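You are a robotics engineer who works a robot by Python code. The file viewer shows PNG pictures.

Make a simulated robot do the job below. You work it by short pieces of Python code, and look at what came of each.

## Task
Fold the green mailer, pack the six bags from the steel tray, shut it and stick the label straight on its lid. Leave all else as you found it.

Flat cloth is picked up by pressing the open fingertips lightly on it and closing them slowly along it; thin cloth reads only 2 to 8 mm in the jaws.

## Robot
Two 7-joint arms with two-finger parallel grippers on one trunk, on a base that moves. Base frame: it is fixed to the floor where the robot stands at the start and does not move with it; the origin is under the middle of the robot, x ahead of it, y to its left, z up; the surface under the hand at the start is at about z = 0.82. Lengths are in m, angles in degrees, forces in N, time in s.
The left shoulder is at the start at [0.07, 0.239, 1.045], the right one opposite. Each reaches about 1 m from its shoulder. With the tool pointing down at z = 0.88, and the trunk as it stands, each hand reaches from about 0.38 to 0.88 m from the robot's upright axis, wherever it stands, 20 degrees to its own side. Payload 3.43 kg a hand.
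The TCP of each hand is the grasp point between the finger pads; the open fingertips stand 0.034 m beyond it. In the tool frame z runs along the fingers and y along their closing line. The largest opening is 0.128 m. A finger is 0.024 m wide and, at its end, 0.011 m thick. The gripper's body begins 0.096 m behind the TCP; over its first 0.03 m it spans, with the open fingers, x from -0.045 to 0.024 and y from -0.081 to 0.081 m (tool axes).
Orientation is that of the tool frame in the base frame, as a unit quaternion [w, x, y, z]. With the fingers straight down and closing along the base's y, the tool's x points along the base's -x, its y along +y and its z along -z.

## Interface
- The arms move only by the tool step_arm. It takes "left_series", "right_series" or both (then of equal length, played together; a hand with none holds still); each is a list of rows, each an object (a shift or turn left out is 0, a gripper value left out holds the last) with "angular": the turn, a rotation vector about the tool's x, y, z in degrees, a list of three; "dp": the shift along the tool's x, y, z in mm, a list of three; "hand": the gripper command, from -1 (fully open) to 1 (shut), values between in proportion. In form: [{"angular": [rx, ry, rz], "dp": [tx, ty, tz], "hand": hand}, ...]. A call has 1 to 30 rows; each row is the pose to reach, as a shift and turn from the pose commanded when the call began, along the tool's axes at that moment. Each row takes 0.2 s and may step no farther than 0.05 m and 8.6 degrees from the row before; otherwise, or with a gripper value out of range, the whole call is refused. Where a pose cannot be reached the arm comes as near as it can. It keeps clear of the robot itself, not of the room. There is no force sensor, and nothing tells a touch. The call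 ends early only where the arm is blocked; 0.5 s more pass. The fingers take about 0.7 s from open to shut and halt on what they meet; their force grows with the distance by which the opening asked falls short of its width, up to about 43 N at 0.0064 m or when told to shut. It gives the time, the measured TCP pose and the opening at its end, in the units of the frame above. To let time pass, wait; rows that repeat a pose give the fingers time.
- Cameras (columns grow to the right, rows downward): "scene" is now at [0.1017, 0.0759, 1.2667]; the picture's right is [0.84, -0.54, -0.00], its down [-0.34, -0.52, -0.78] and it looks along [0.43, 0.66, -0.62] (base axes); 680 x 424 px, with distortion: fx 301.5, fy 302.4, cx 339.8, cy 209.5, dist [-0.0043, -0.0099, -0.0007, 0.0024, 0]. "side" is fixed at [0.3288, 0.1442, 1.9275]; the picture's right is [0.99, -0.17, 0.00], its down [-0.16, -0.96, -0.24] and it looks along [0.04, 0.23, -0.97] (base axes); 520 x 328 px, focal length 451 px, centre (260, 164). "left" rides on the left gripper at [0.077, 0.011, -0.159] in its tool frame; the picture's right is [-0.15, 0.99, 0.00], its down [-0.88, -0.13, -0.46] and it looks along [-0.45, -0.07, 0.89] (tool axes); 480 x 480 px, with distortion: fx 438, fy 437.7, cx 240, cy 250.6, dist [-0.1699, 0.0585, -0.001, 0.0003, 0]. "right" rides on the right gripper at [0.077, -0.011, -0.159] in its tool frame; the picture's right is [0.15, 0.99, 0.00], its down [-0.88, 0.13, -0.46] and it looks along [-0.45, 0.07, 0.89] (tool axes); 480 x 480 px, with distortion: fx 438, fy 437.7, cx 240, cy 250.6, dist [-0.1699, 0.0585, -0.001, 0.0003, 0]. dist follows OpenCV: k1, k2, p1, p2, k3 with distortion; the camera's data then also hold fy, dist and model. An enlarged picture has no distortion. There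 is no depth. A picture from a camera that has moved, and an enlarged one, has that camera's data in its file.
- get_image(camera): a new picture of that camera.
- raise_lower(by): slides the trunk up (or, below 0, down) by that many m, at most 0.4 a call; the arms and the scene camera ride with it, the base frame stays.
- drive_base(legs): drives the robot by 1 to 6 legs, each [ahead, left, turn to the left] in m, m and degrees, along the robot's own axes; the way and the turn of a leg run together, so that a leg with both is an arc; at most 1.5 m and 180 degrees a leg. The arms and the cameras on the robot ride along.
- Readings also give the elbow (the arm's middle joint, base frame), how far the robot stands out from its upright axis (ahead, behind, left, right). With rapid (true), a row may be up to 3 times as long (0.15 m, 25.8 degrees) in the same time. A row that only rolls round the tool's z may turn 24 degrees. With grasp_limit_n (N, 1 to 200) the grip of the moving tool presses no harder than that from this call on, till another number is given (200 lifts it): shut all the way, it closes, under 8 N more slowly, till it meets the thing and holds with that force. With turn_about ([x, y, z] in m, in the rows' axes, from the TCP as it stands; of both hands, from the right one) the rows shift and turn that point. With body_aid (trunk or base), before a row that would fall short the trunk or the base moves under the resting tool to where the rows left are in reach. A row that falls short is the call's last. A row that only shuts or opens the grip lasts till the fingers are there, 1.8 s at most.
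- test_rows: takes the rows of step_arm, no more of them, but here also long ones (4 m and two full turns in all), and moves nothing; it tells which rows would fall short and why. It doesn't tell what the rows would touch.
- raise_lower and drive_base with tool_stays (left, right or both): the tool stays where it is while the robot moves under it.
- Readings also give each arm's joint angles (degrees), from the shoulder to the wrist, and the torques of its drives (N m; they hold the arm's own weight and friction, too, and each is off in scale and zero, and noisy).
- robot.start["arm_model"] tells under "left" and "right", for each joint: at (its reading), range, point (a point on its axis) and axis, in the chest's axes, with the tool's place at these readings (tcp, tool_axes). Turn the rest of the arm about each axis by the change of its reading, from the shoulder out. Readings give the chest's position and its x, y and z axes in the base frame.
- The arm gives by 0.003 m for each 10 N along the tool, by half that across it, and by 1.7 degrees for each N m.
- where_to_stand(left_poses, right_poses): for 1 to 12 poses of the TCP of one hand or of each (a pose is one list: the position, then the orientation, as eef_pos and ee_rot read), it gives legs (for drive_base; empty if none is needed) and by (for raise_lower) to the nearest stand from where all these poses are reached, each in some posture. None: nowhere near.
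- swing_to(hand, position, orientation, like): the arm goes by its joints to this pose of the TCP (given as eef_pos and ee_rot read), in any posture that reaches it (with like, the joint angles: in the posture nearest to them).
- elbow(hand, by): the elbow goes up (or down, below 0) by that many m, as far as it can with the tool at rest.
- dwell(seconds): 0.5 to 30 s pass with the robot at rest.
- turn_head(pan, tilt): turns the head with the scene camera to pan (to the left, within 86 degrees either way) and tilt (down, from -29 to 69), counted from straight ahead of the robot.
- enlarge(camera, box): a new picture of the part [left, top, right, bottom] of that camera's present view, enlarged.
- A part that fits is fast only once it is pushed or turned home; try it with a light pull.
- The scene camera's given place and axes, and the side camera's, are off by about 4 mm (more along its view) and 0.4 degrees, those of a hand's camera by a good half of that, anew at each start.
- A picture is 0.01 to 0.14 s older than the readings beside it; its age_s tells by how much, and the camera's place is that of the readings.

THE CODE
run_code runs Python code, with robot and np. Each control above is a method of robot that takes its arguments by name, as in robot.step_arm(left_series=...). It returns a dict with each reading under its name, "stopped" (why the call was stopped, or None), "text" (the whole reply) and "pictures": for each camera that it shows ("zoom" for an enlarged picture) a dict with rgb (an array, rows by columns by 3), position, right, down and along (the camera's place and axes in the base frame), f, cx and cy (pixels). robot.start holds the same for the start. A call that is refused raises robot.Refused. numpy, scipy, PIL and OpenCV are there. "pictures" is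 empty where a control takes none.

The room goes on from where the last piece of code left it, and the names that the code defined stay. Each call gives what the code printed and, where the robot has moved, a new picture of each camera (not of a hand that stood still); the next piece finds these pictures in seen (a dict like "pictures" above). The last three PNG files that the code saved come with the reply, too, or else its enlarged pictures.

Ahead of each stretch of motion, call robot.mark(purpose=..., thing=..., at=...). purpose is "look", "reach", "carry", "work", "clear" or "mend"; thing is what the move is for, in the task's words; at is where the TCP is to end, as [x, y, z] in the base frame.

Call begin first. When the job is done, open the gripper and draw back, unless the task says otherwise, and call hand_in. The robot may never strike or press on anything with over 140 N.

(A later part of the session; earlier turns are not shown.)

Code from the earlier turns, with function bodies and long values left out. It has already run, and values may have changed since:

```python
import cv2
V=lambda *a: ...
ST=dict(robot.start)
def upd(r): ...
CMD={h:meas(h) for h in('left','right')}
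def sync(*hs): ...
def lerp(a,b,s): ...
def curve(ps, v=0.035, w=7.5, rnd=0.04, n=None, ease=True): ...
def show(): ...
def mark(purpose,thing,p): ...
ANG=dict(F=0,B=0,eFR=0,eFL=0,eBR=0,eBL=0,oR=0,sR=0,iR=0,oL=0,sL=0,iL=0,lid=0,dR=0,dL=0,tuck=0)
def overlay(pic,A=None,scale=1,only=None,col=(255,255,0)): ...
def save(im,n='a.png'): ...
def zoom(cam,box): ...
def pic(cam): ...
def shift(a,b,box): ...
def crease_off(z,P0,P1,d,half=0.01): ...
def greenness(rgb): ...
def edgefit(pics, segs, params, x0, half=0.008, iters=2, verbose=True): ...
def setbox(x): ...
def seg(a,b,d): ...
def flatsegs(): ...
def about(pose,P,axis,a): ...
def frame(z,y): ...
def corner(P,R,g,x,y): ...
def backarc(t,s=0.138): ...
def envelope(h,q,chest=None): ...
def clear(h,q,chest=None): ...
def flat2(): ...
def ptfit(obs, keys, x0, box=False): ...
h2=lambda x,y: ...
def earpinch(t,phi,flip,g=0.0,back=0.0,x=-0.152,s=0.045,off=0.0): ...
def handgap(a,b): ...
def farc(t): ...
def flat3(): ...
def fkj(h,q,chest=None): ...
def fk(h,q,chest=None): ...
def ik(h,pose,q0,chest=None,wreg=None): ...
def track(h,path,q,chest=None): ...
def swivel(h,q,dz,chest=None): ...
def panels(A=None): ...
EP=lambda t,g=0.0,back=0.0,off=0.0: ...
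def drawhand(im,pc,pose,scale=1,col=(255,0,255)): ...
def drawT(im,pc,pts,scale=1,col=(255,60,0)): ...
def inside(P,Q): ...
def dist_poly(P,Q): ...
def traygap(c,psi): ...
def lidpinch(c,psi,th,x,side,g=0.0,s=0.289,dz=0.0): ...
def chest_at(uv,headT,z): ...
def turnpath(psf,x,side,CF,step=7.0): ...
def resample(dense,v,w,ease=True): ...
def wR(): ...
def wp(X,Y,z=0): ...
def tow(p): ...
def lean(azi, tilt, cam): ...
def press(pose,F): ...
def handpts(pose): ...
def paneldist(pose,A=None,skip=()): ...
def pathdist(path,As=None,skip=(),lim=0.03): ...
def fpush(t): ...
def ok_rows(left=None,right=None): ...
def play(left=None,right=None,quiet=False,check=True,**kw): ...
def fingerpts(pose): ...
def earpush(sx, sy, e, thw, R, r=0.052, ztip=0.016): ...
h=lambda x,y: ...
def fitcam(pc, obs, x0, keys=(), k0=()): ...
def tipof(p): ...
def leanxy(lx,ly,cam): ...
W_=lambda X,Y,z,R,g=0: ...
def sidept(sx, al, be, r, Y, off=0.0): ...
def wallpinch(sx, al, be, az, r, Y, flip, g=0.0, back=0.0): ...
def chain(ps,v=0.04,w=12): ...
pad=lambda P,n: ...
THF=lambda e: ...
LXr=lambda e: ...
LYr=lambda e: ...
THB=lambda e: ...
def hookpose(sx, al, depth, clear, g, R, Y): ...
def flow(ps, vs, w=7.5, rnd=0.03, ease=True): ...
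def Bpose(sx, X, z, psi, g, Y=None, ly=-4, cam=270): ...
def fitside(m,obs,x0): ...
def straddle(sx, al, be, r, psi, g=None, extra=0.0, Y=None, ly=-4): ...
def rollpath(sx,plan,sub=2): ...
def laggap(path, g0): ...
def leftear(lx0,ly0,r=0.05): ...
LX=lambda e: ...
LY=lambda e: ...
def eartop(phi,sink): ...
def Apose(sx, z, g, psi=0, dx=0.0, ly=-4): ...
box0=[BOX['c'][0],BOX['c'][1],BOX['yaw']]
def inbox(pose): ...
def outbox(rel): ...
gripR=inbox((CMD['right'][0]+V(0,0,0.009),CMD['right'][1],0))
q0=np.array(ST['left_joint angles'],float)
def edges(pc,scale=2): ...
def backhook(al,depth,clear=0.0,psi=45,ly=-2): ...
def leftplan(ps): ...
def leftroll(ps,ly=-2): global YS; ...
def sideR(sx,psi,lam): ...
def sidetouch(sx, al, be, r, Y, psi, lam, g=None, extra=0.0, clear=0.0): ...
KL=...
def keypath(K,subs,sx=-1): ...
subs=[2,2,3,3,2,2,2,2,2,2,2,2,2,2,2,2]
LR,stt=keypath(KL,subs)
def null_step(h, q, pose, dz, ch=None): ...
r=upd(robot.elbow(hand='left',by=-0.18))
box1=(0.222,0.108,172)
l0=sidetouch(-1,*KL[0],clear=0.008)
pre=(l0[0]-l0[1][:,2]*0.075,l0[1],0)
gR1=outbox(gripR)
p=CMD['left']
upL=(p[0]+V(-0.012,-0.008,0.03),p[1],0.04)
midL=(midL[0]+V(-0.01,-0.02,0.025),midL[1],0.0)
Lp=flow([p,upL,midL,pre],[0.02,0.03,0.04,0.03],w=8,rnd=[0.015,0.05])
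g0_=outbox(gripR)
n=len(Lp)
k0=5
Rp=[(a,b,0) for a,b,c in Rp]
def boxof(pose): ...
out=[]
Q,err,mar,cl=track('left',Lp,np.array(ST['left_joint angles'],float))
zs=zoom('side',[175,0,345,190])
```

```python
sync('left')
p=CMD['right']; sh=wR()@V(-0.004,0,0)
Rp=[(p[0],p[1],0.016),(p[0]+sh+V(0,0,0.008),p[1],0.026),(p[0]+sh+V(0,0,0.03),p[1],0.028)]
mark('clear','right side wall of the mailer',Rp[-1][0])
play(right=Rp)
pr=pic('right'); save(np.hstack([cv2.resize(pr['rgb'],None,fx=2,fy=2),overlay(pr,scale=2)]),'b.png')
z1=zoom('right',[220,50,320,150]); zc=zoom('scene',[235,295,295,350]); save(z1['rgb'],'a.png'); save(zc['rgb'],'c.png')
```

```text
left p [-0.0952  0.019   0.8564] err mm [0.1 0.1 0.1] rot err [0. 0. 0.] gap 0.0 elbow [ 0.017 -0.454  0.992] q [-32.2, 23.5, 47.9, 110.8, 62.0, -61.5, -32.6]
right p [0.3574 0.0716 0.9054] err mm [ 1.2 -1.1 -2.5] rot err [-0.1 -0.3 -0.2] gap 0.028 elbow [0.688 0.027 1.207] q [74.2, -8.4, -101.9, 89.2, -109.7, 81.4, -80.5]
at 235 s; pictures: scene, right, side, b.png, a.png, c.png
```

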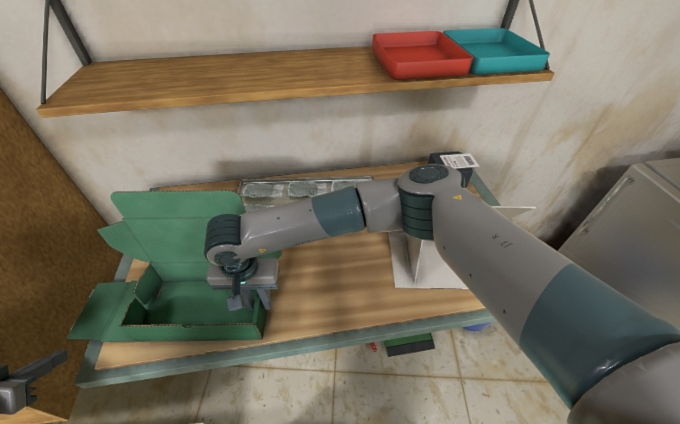

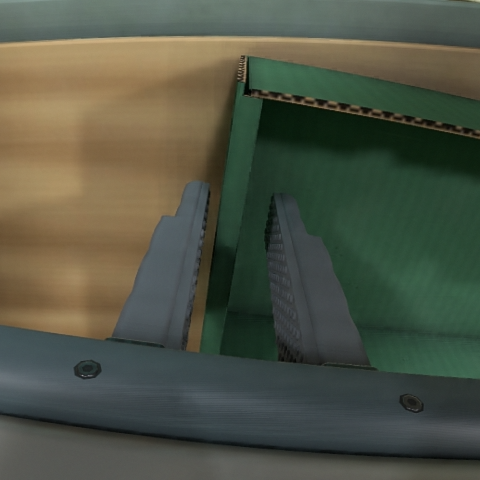

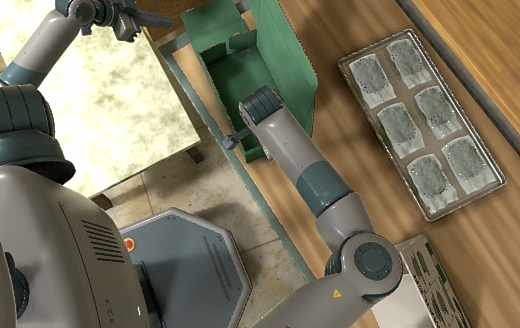

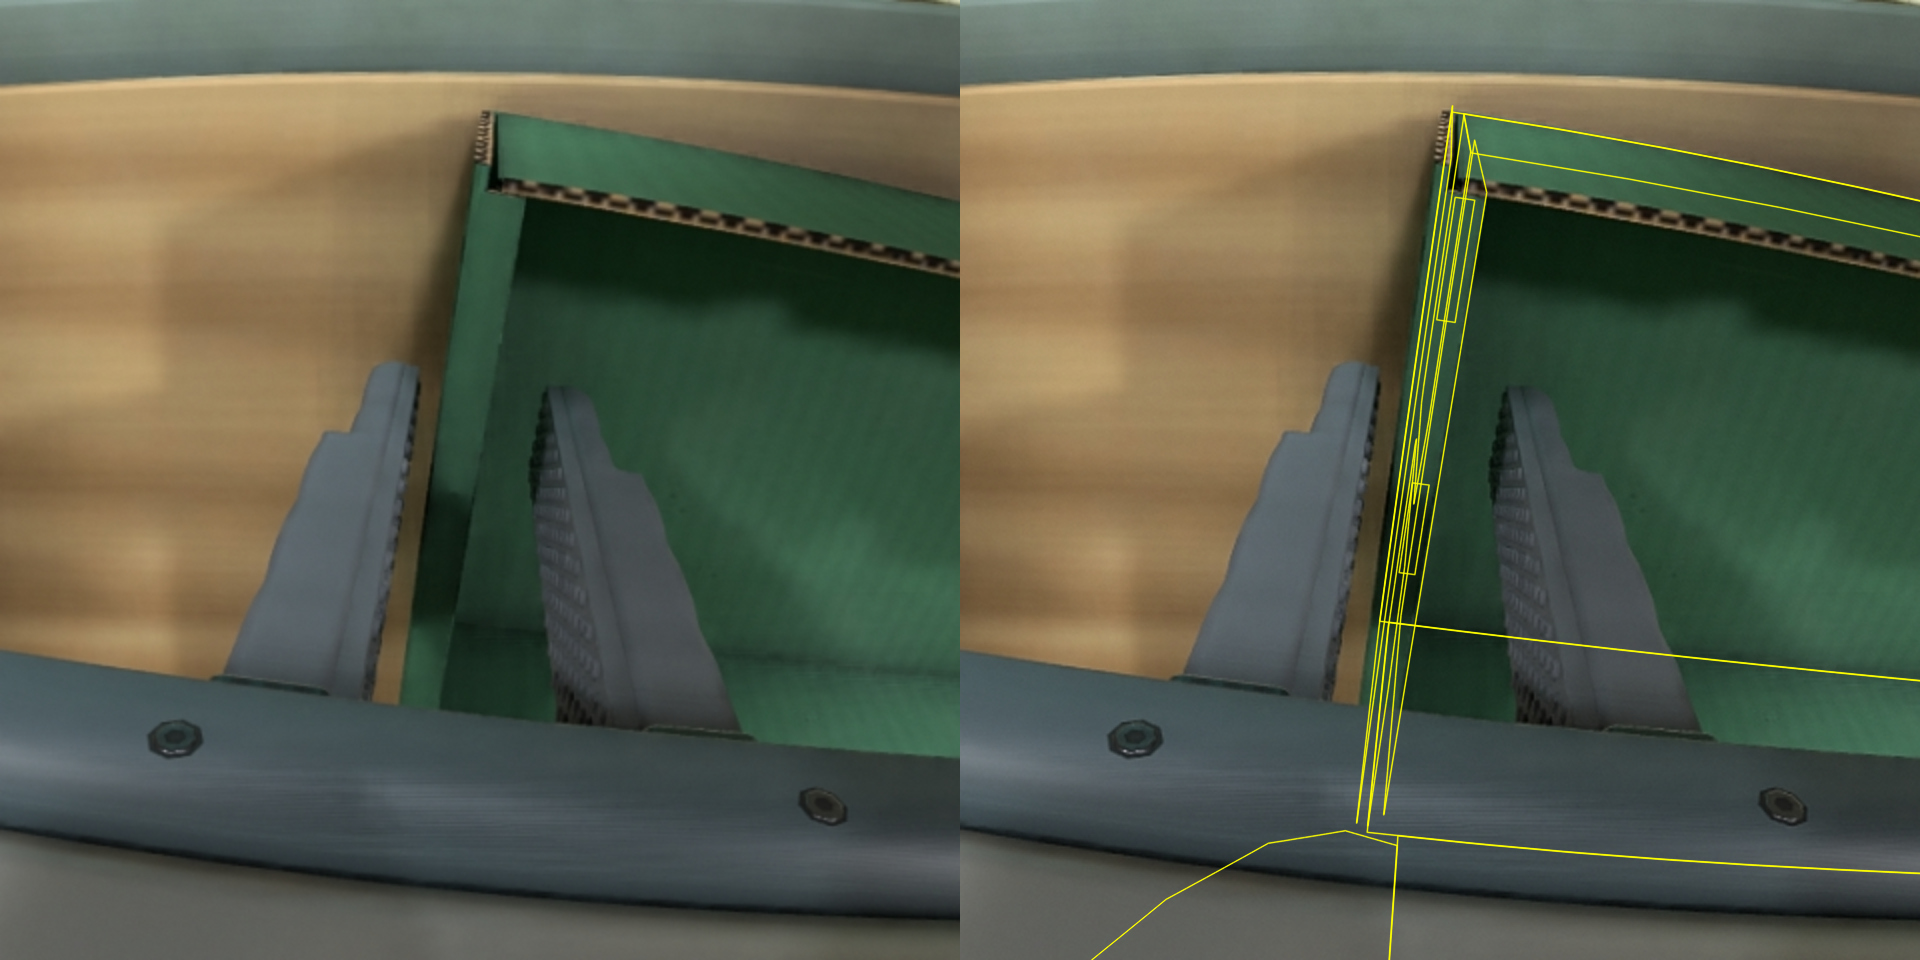

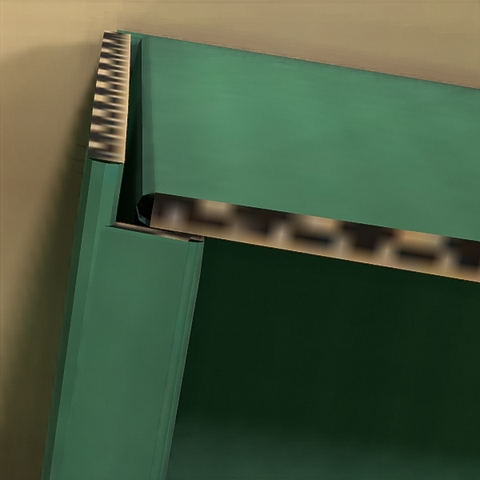

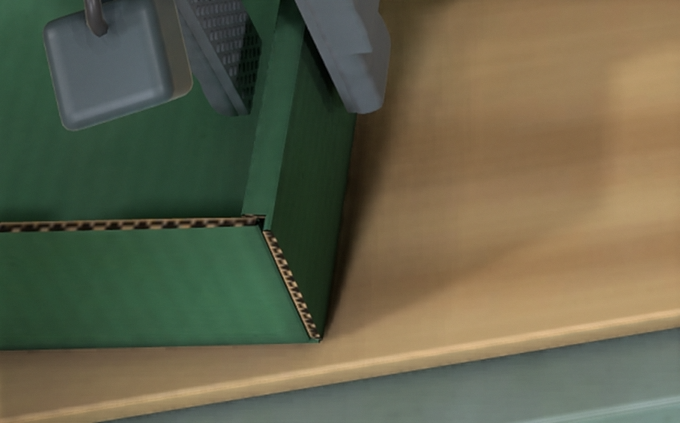

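```python
ANG.update(F=91,B=88)
c=wp(0.001,0.001,0); setbox([c[0],c[1],172]); LR,stt=keypath(KL,subs); l0=sidetouch(-1,*KL[0],clear=0.008)
RH=leanxy(22,-7,270); hR=W_(0.02,0.005,-0.001,RH); p=CMD['right']
Rp=flow([p,(p[0]+V(0,0,0.068),p[1],0.028),W_(0.085,-0.004,0.098,leanxy(10,-5,270),0.01),W_(0.025,0.005,0.025,RH),hR],[0.025,0.03,0.035,0.03,0.015],rnd=[0.018,0.03,0.01])+[press(hR,20),press(hR,42)]
Lp=[CMD['left']]*(len(Rp)-6)+curve([CMD['left'],l0],v=0.02)
print(len(Rp),len(Lp),pathdist(chain(Rp[:-3],0.008),skip=('base',)),pathdist(chain(Lp,0.008)))
mark('reach','left side wall of the mailer (right hand holds the base)',l0[0])
play(left=Lp,right=Rp)
save(overlay(pic('scene'),scale=2)[300:800,50:750],'a.png')
pl=pic('left'); save(np.hstack([overlay(pl,scale=2),overlay(pic('right'),scale=2)]),'b.png')
zs=zoom('scene',[30,270,130,370]); save(np.hstack([zs['rgb'],overlay(zs)]),'c.png')
```

```text
11 10 {'eFL': (0.009, 3), 'eBL': (0.013, 0), 'oL': (0.004, 4), 'iL': (0.011, 4)} {'iR': (0.008, 16)}
left p [-0.0844  0.0706  0.8114] err mm [ 1.  -1.8 -0.6] rot err [ 0.2 -0.1  0.2] gap 0.0 elbow [ 0.03  -0.405  0.967] q [-24.0, 23.3, 41.5, 102.4, 57.0, -57.8, -34.8]
right p [0.257  0.1058 0.8676] err mm [ 3.4 -0.4  8.4] rot err [-0.2 -0.2  0.2] gap 0.0 elbow [0.666 0.004 1.148] q [65.1, -10.6, -99.5, 79.6, -122.1, 60.1, -85.1]
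at 238 s; pictures: scene, right, left, side, a.png, b.png, c.png
```

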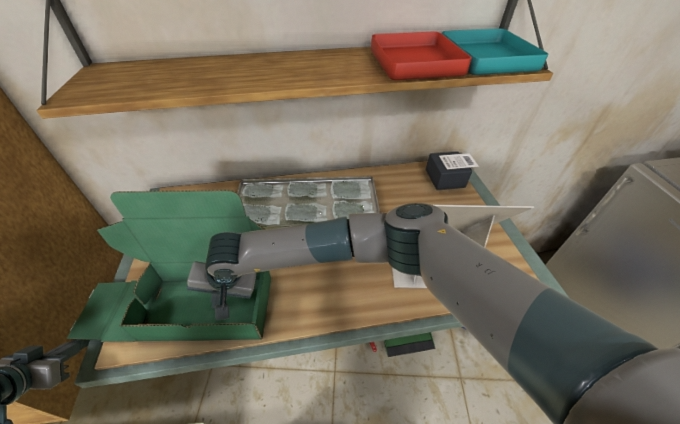

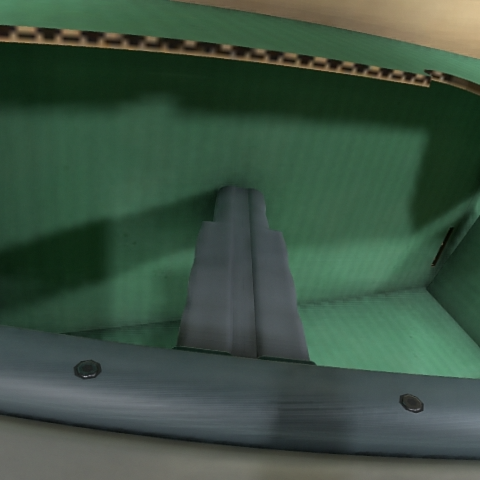

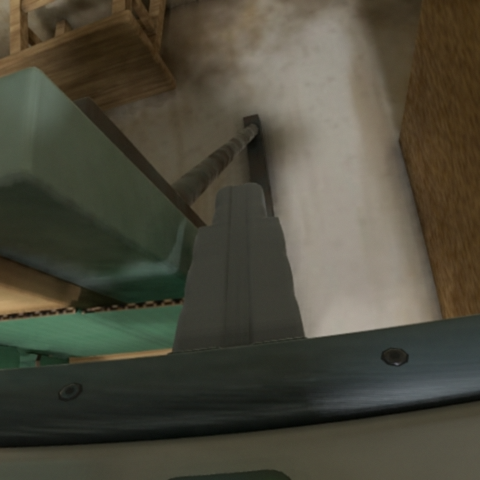

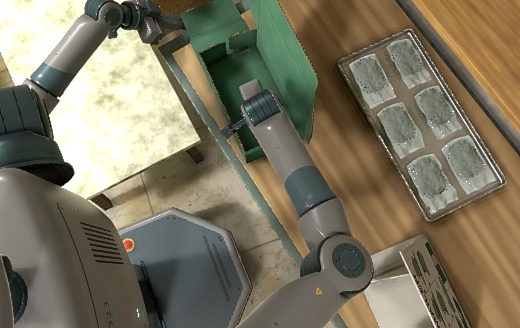

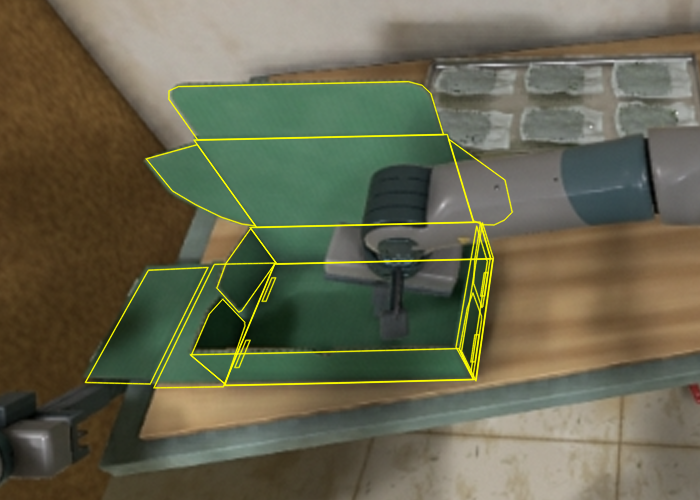

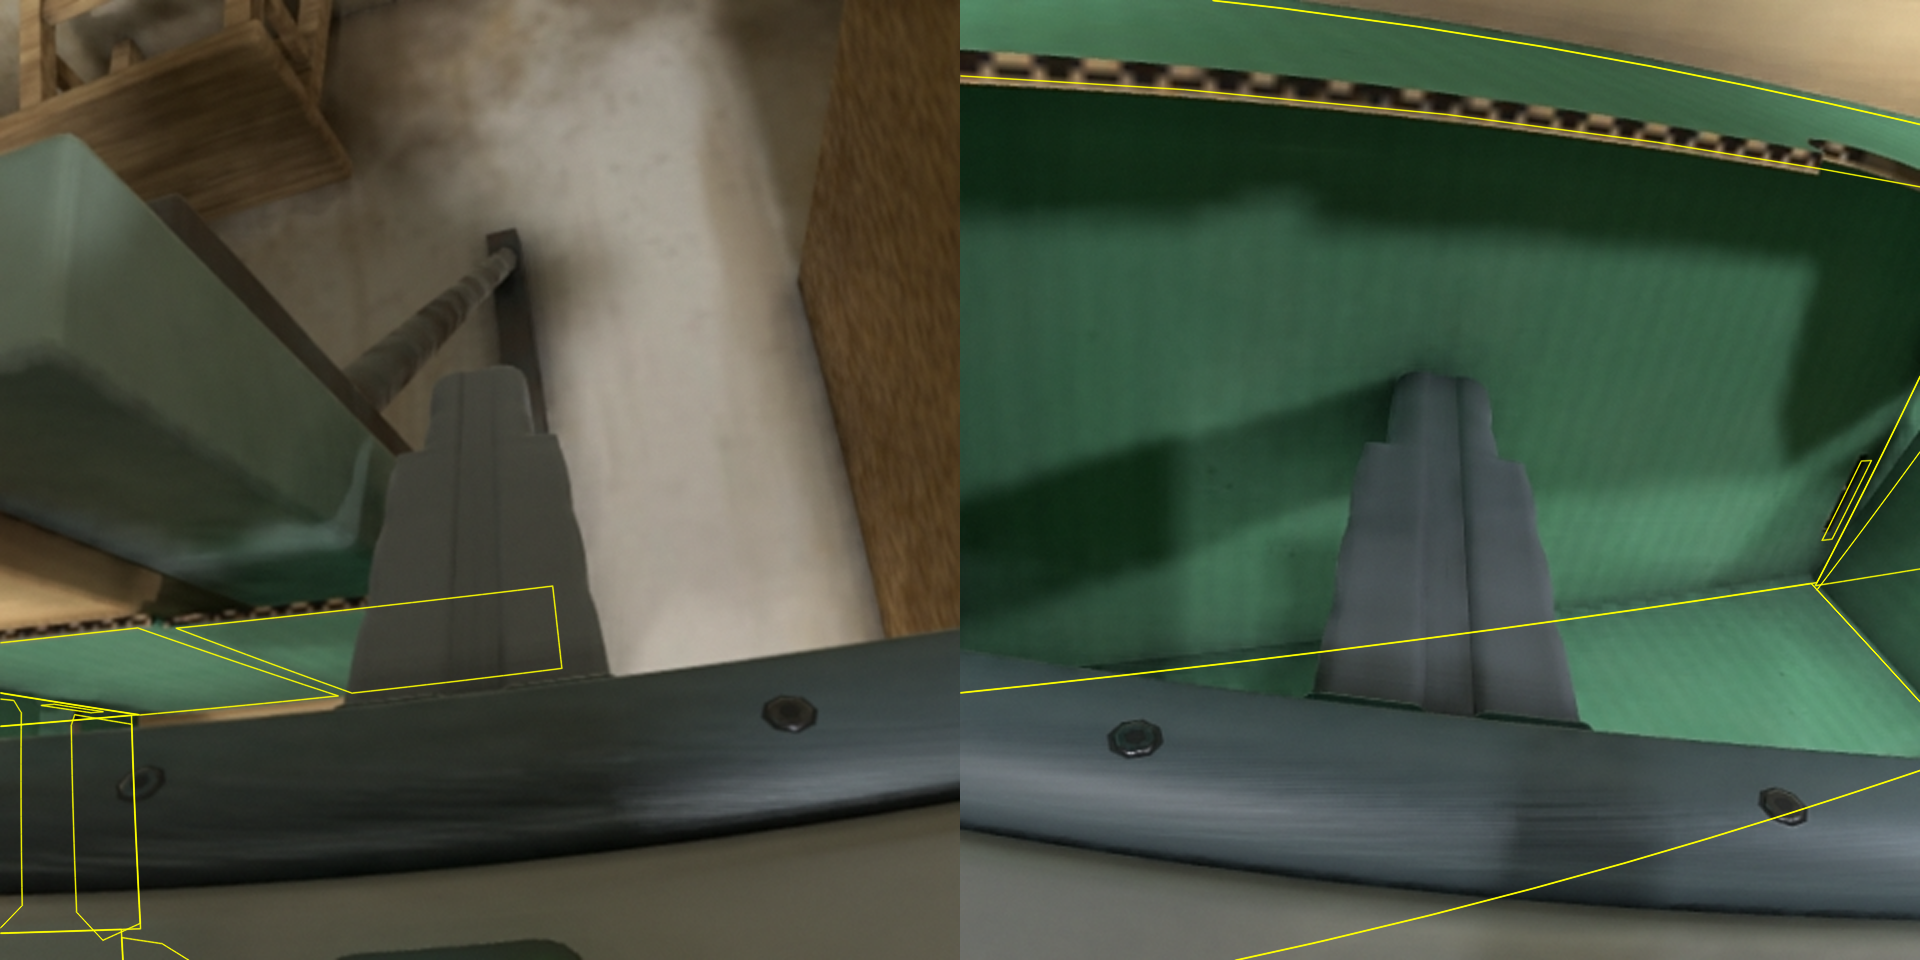

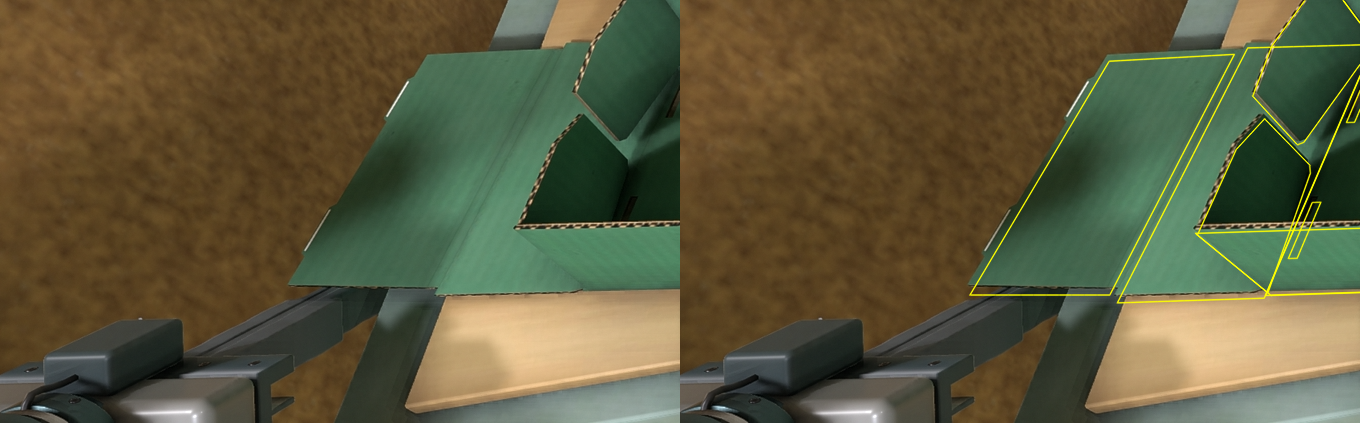

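```python
RE2=leanxy(-20,-19,270)
es2=list(np.arange(77,171,3.0)); D2=[earpush(-1,1,e,88,RE2,r=0.052,ztip=0.028) for e in es2]
e0=(D2[0][0]+wR()@V(-0.018,-0.002,0.002),RE2,0)
pre=(l0[0]-l0[1][:,2]*0.068,l0[1],0)
over=W_(-0.285,-0.085,0.030,leanxy(-6,-36,270))
way=[CMD['left'],pre,over,W_(-0.215,0.012,0.022,RE2),e0]
Lp=flow(way+[D2[0]],[0.025,0.03,0.035,0.04,0.025,0.018],rnd=[0.02,0.025,0.02,0.005],ease=False)+resample(D2,0.015,7,ease=False)
dd=curve(way,v=0.006,rnd=[0.02,0.025,0.02])
print(len(Lp),pathdist(dd),pathdist(D2,[dict(eBR=e) for e in es2],skip=('eBR',)),min(handgap(p,CMD['right']) for p in D2),tipof(D2[-1]))
Q,err,mar,cl=track('left',Lp,np.array(ST['left_joint angles'],float)); print(err,mar.round(),cl,Q[-1].round())
```

```text
16 {'eBR': (0.018, 44), 'oR': (0.022, 37), 'iR': (0.008, 7)} {'base': (0.021, 31), 'eFR': (0.006, 12), 'B': (0.01, 31), 'lid': (0.027, 31), 'dR': (0.026, 31), 'oR': (0.02, 0)} 0.05421502842968174 [-0.0931  0.0578  0.028 ]
0.00026943999297268336 [ 36.  47. 100.  32.  97.  24. 138.] {'unit': 0.07, 'shelf': 0.222, 'wall': 0.413, 'bench': 0.332, 'stand': 0.512} [  3.  38.  10. 107.  58. -91.   9.]
at 238 s; pictures: none, as the robot has not moved
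```

```python
RE2=leanxy(-20,-16,270)
D2=[earpush(-1,1,e,88,RE2,r=0.051,ztip=0.028) for e in es2]
e0=(D2[0][0]+wR()@V(-0.018,-0.002,0.002),RE2,0)
way=[CMD['left'],pre,over,W_(-0.215,0.012,0.022,RE2),e0]
Lp=flow(way+[D2[0]],[0.025,0.03,0.035,0.04,0.025,0.018],rnd=[0.02,0.025,0.02,0.005],ease=False)+resample(D2,0.015,7,ease=True)
print(pathdist(D2,[dict(eBR=e) for e in es2],skip=('eBR',)))
mark('mend','left back ear of the mailer (set it further in)',D2[-1][0])
play(left=Lp)
ANG['eBR']=170
save(overlay(pic('scene'),scale=2)[300:800,50:750],'a.png')
pl=pic('left'); save(np.hstack([overlay(pl,scale=2),overlay(pic('right'),scale=2)]),'b.png')
zs=zoom('side',[185,0,285,90]); save(np.hstack([zs['rgb'],overlay(zs)]),'c.png')
```

```text
{'base': (0.021, 11), 'eFR': (0.009, 11), 'B': (0.01, 31), 'lid': (0.02, 31), 'dR': (0.019, 31), 'oR': (0.021, 0)}
left p [0.1263 0.1705 0.8946] err mm [ 1.  -1.   0.9] rot err [ 0.1 -0.   0.2] gap 0.0 elbow [-0.024 -0.198  1.005] q [4.5, 39.4, 7.9, 106.7, 59.3, -93.0, 10.9]
right p [0.2568 0.1059 0.8676] err mm [ 3.2 -0.3  8.4] rot err [-0.1 -0.2  0.4] gap 0.0 elbow [0.666 0.004 1.148] q [65.2, -10.6, -99.5, 79.8, -122.2, 60.2, -85.0]
at 241 s; pictures: scene, left, side, a.png, b.png, c.png
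```

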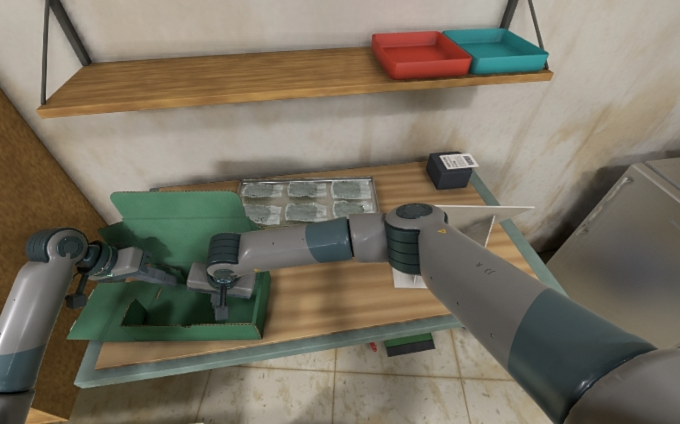

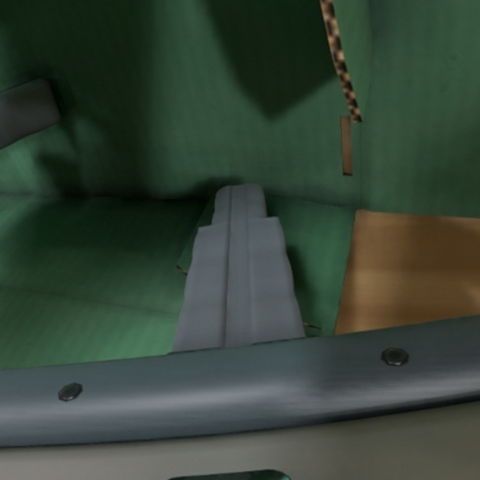

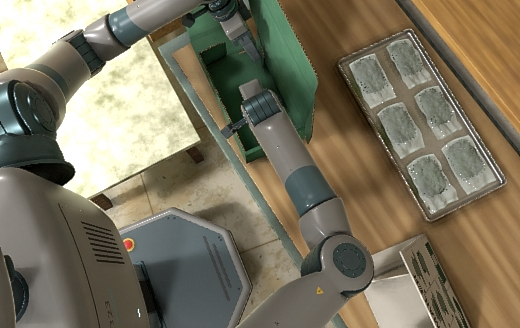

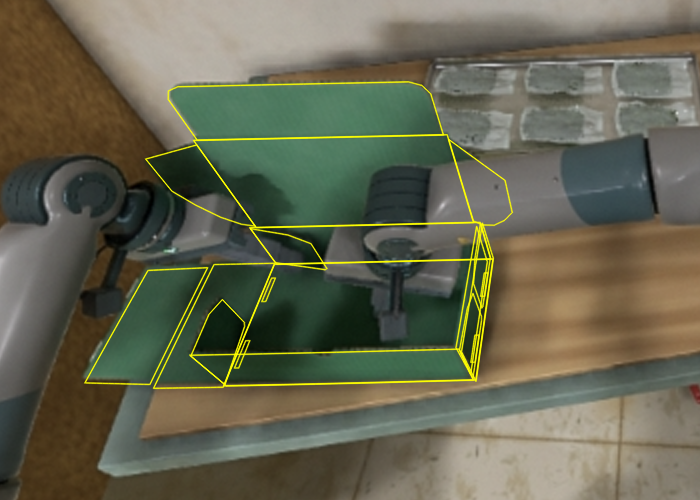

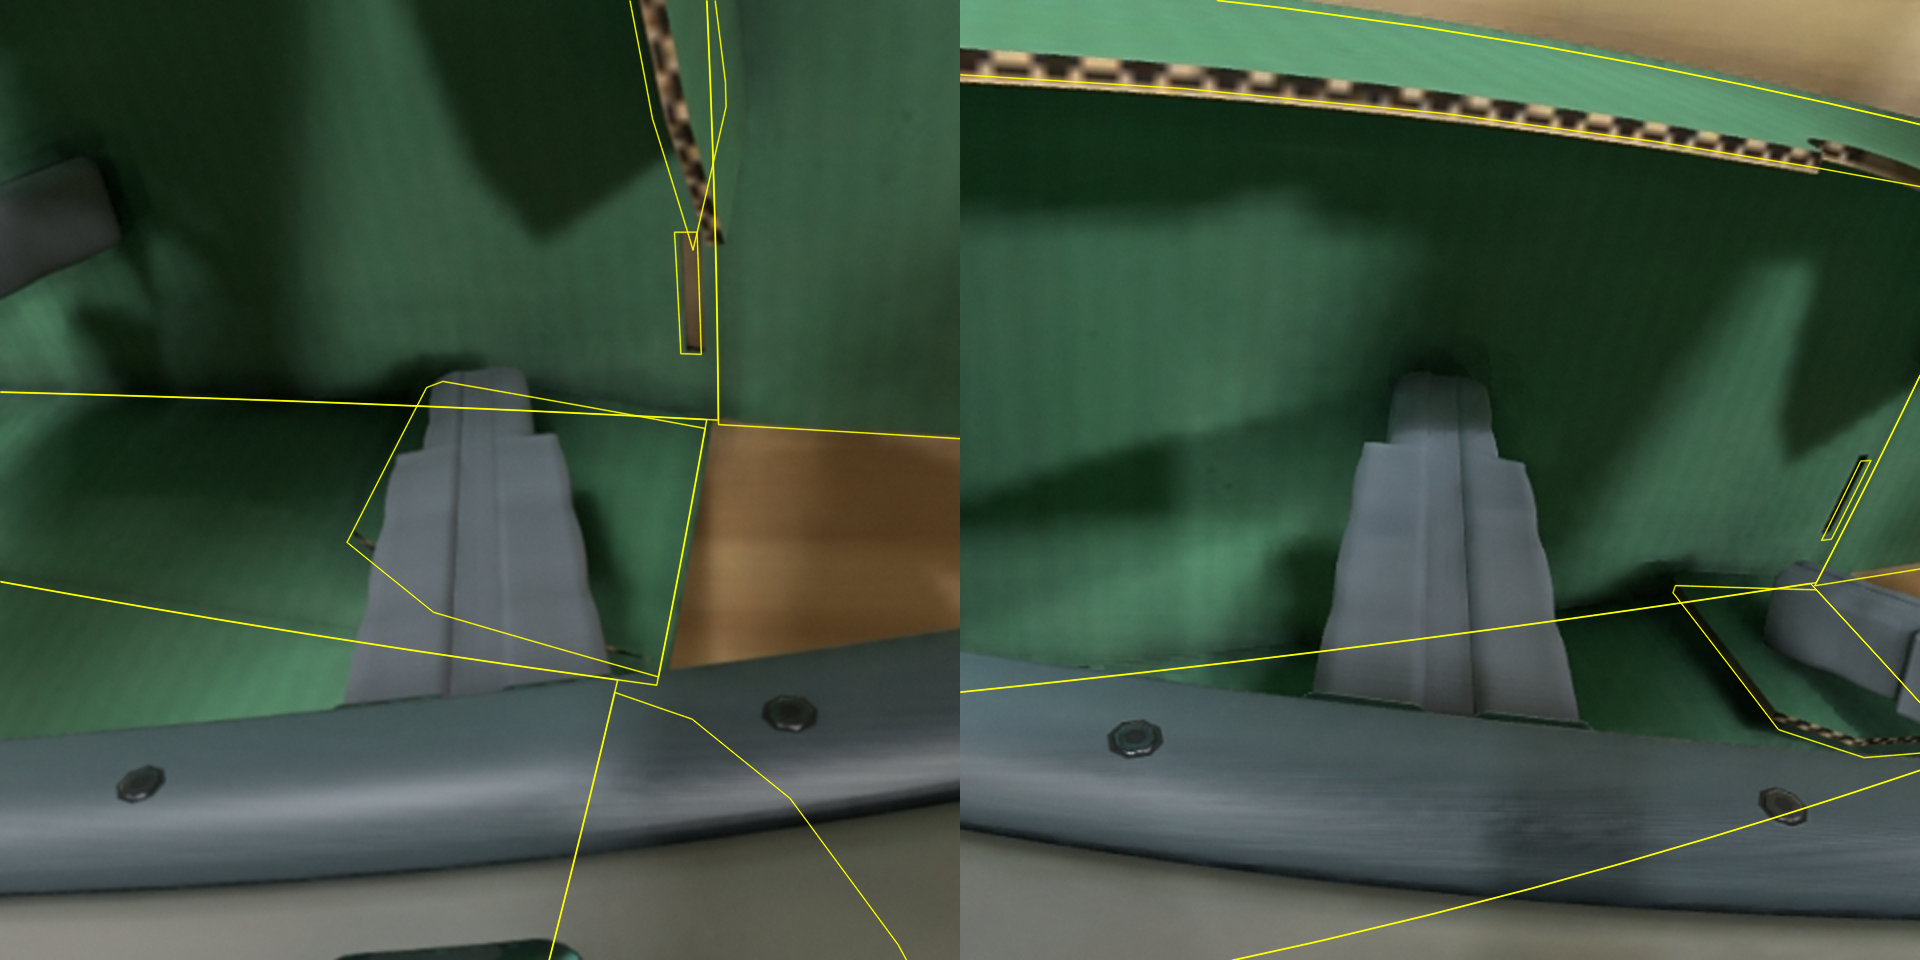

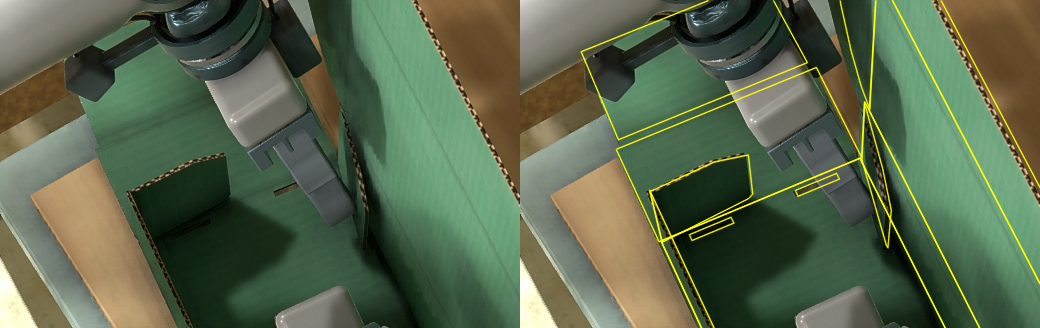

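```python
upd(robot.dwell(seconds=1.5))
ANG.update(eBR=87,eFR=83)
back=[earpush(-1,1,e,88,RE2,r=0.051,ztip=0.028) for e in(140,110,85)]
way=[CMD['left']]+back+[W_(-0.215,0.012,0.022,RE2),over,pre,l0]
Lp=flow(way,[0.02,0.022,0.022,0.028,0.04,0.035,0.025,0.02],rnd=[0.012,0.012,0.012,0.02,0.025,0.02])
print(len(Lp),pathdist(chain(Lp[5:],0.006)))
mark('reach','left side wall of the mailer',l0[0])
play(left=Lp)
zs=zoom('side',[185,0,285,90]); save(np.hstack([zs['rgb'],overlay(zs)]),'c.png')
zs=zoom('scene',[60,250,180,370]); save(np.hstack([zs['rgb'],overlay(zs)]),'a.png')
```

```text
14 {'oR': (0.025, 0), 'iR': (0.008, 37)}
left p [-0.0842  0.0703  0.8127] err mm [ 1.2 -2.1  0.7] rot err [ 0.3 -0.3  0.5] gap 0.0 elbow [ 0.027 -0.406  0.971] q [-24.7, 23.9, 41.0, 102.8, 57.2, -56.8, -33.5]
right p [0.2566 0.1061 0.8676] err mm [ 3.  -0.2  8.4] rot err [-0.1 -0.2  0.4] gap 0.0 elbow [0.666 0.004 1.148] q [65.2, -10.6, -99.5, 79.6, -122.1, 60.2, -85.1]
at 246 s; pictures: scene, left, side, c.png, a.png
```

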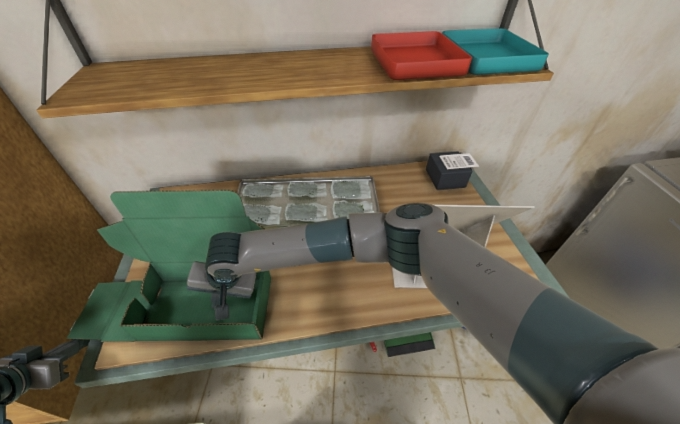

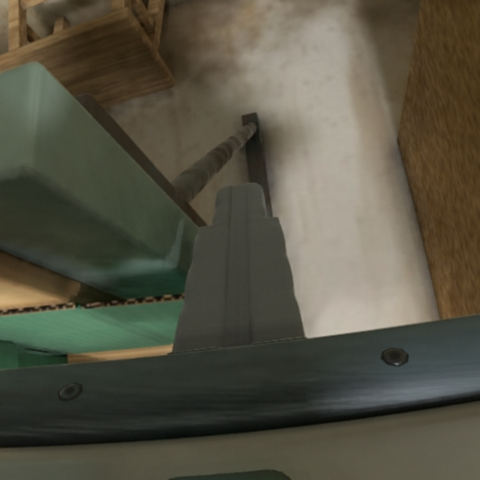

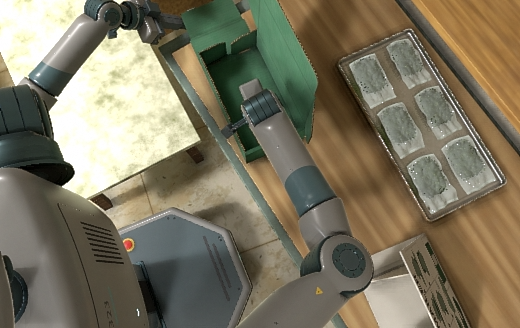

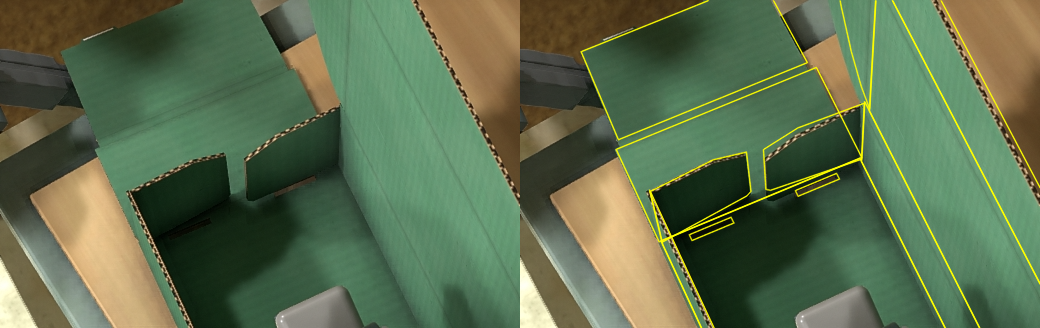

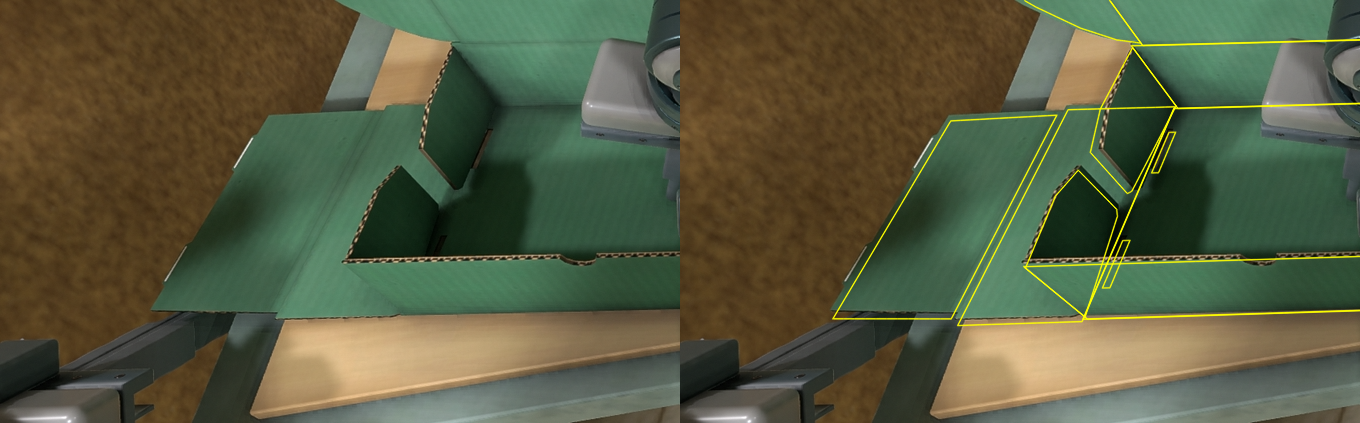

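```python
ANG.update(eBR=92,eFR=85)
print([tuple(np.round(s)) for s in stt])
mark('work','left side wall of the mailer',LR[-1][0])
play(left=LR[:12])
ANG.update(oR=72.5,eFR=88)
save(overlay(pic('scene'),scale=2)[300:800,50:750],'a.png')
pl=pic('left'); save(np.hstack([overlay(pl,scale=2),overlay(pic('right'),scale=2)]),'b.png')
zs=zoom('side',[185,0,285,90]); save(np.hstack([zs['rgb'],overlay(zs)]),'c.png')
```

```text
[(np.int64(0), np.int64(0)), (np.float64(4.0), np.float64(4.0)), (np.float64(8.0), np.float64(8.0)), (np.float64(16.0), np.float64(16.0)), (np.float64(25.0), np.float64(25.0)), (np.float64(32.0), np.float64(32.0)), (np.float64(38.0), np.float64(38.0)), (np.float64(45.0), np.float64(45.0)), (np.float64(52.0), np.float64(52.0)), (np.float64(58.0), np.float64(58.0)), (np.float64(65.0), np.float64(65.0)), (np.float64(72.0), np.float64(72.0)), (np.float64(80.0), np.float64(80.0)), (np.float64(85.0), np.float64(85.0)), (np.float64(90.0), np.float64(90.0)), (np.float64(90.0), np.float64(98.0)), (np.float64(90.0), np.float64(105.0)), (np.float64(90.0), np.float64(114.0)), (np.float64(90.0), np.float64(122.0)), (np.float64(90.0), np.float64(131.0)), (np.float64(90.0), np.float64(140.0)), (np.float64(90.0), np.float64(149.0)), (np.float64(89.0), np.float64(158.0)), (np.float64(88.0), np.float64(166.0)), (np.float64(88.0), np.float64(175.0)), (np.float64(88.0), np.float64(182.0)), (np.float64(88.0), np.float64(190.0)), (np.float64(88.0), np.float64(198.0)), (np.float64(88.0), np.float64(205.0)), (np.float64(88.0), np.float64(212.0)), (np.float64(88.0), np.float64(220.0)), (np.float64(88.0), np.float64(228.0)), (np.float64(89.0), np.float64(235.0)), (np.float64(90.0), np.float64(242.0)), (np.float64(90.0), np.float64(248.0))]
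left p [0.0061 0.0735 0.982 ] err mm [ 0.4 -0.5  0.7] rot err [0.7 0.2 0.4] gap 0.0 elbow [-0.06  -0.349  1.027] q [-21.6, 39.6, 44.1, 117.0, 78.7, -86.7, 3.7]
right p [0.2549 0.1084 0.8688] err mm [1.3 2.2 9.6] rot err [0.2 0.1 0.1] gap 0.0 elbow [0.666 0.005 1.149] q [65.1, -10.5, -99.5, 79.8, -122.6, 59.9, -84.8]
at 249 s; pictures: scene, left, side, a.png, b.png, c.png
```

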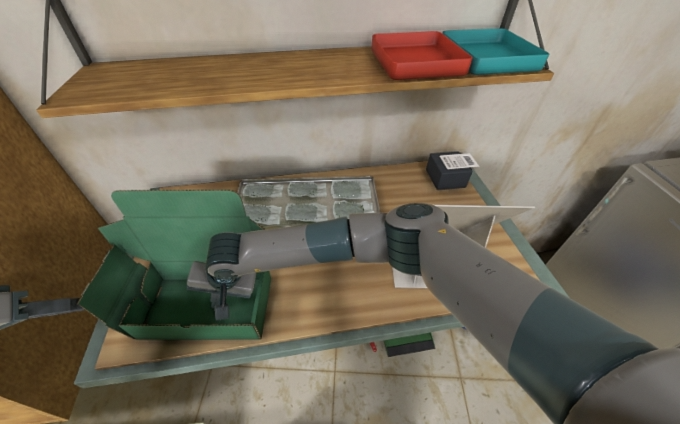

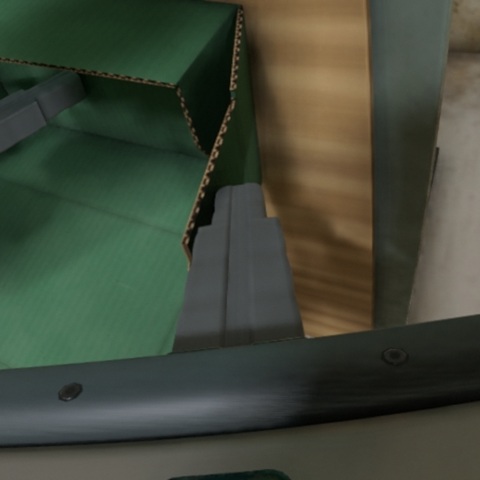

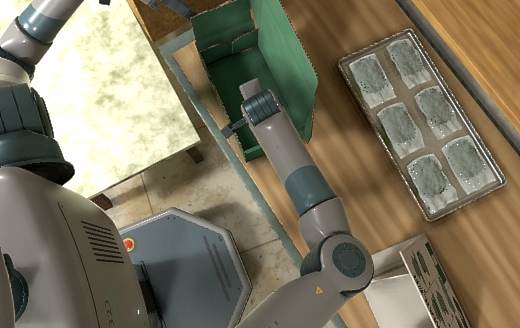

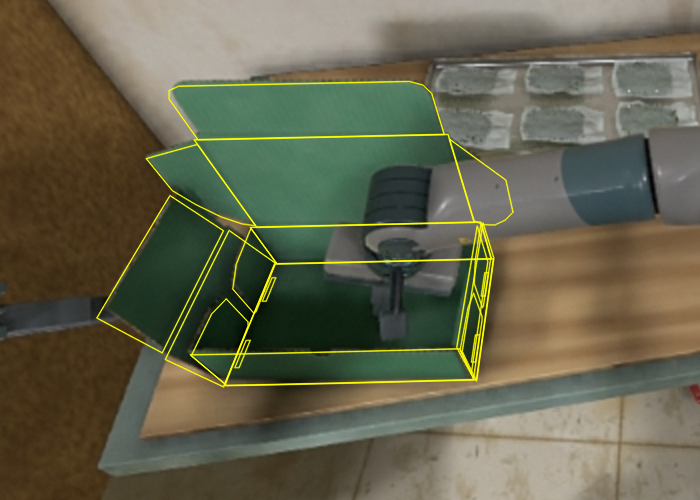

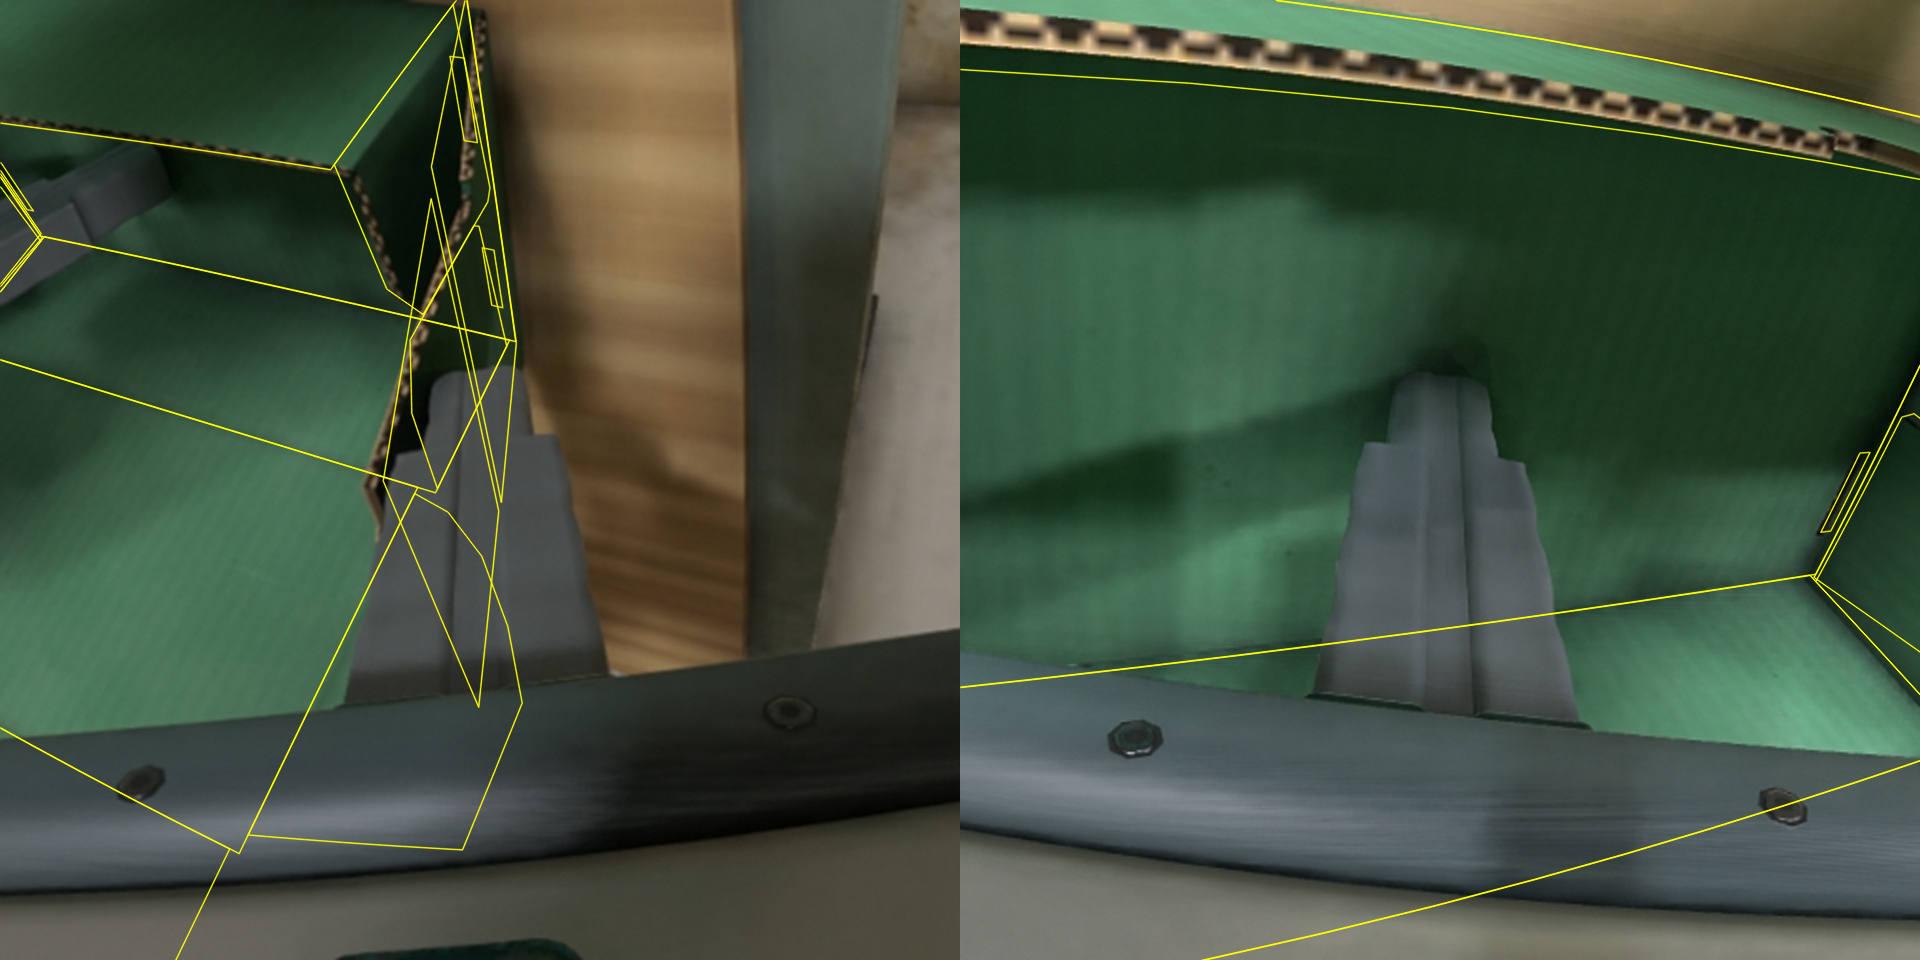

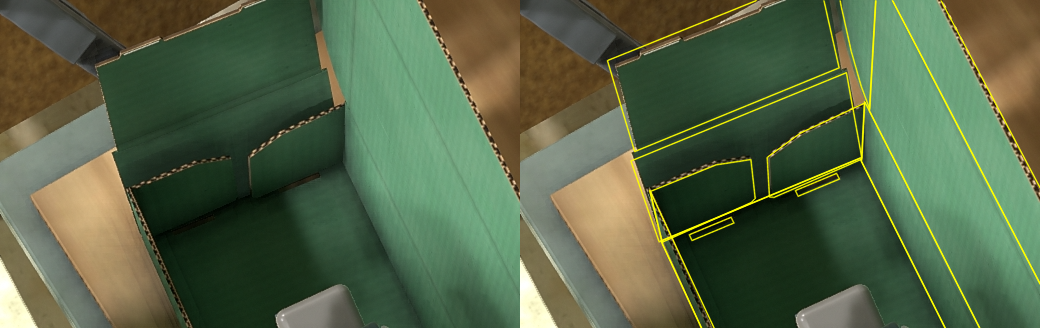

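```python
c=wp(-0.001,0.0012,0); setbox([c[0],c[1],171.3]); ANG['F']=88.5
LR,stt=keypath(KL,subs)
play(left=LR[12:20])
ANG.update(oR=90,sR=20.5,iR=20.5,eFR=90)
save(overlay(pic('scene'),scale=2)[300:800,50:750],'a.png')
pl=pic('left'); save(np.hstack([cv2.resize(pl['rgb'],None,fx=2,fy=2),overlay(pl,scale=2)]),'b.png')
zs=zoom('side',[185,0,285,90]); save(np.hstack([zs['rgb'],overlay(zs)]),'c.png')
```

```text
left p [0.0557 0.0875 0.9752] err mm [-0.2 -2.   3.3] rot err [ 0.1 -0.6  0.5] gap 0.053 elbow [-0.101 -0.269  1.067] q [-11.6, 50.7, 26.0, 112.0, 83.7, -94.3, 13.3]
right p [0.2549 0.1084 0.8688] err mm [1.3 2.2 9.6] rot err [0.2 0.2 0.2] gap 0.0 elbow [0.667 0.001 1.147] q [65.1, -10.5, -99.5, 79.8, -122.7, 59.9, -84.7]
at 251 s; pictures: scene, left, side, a.png, b.png, c.png
```

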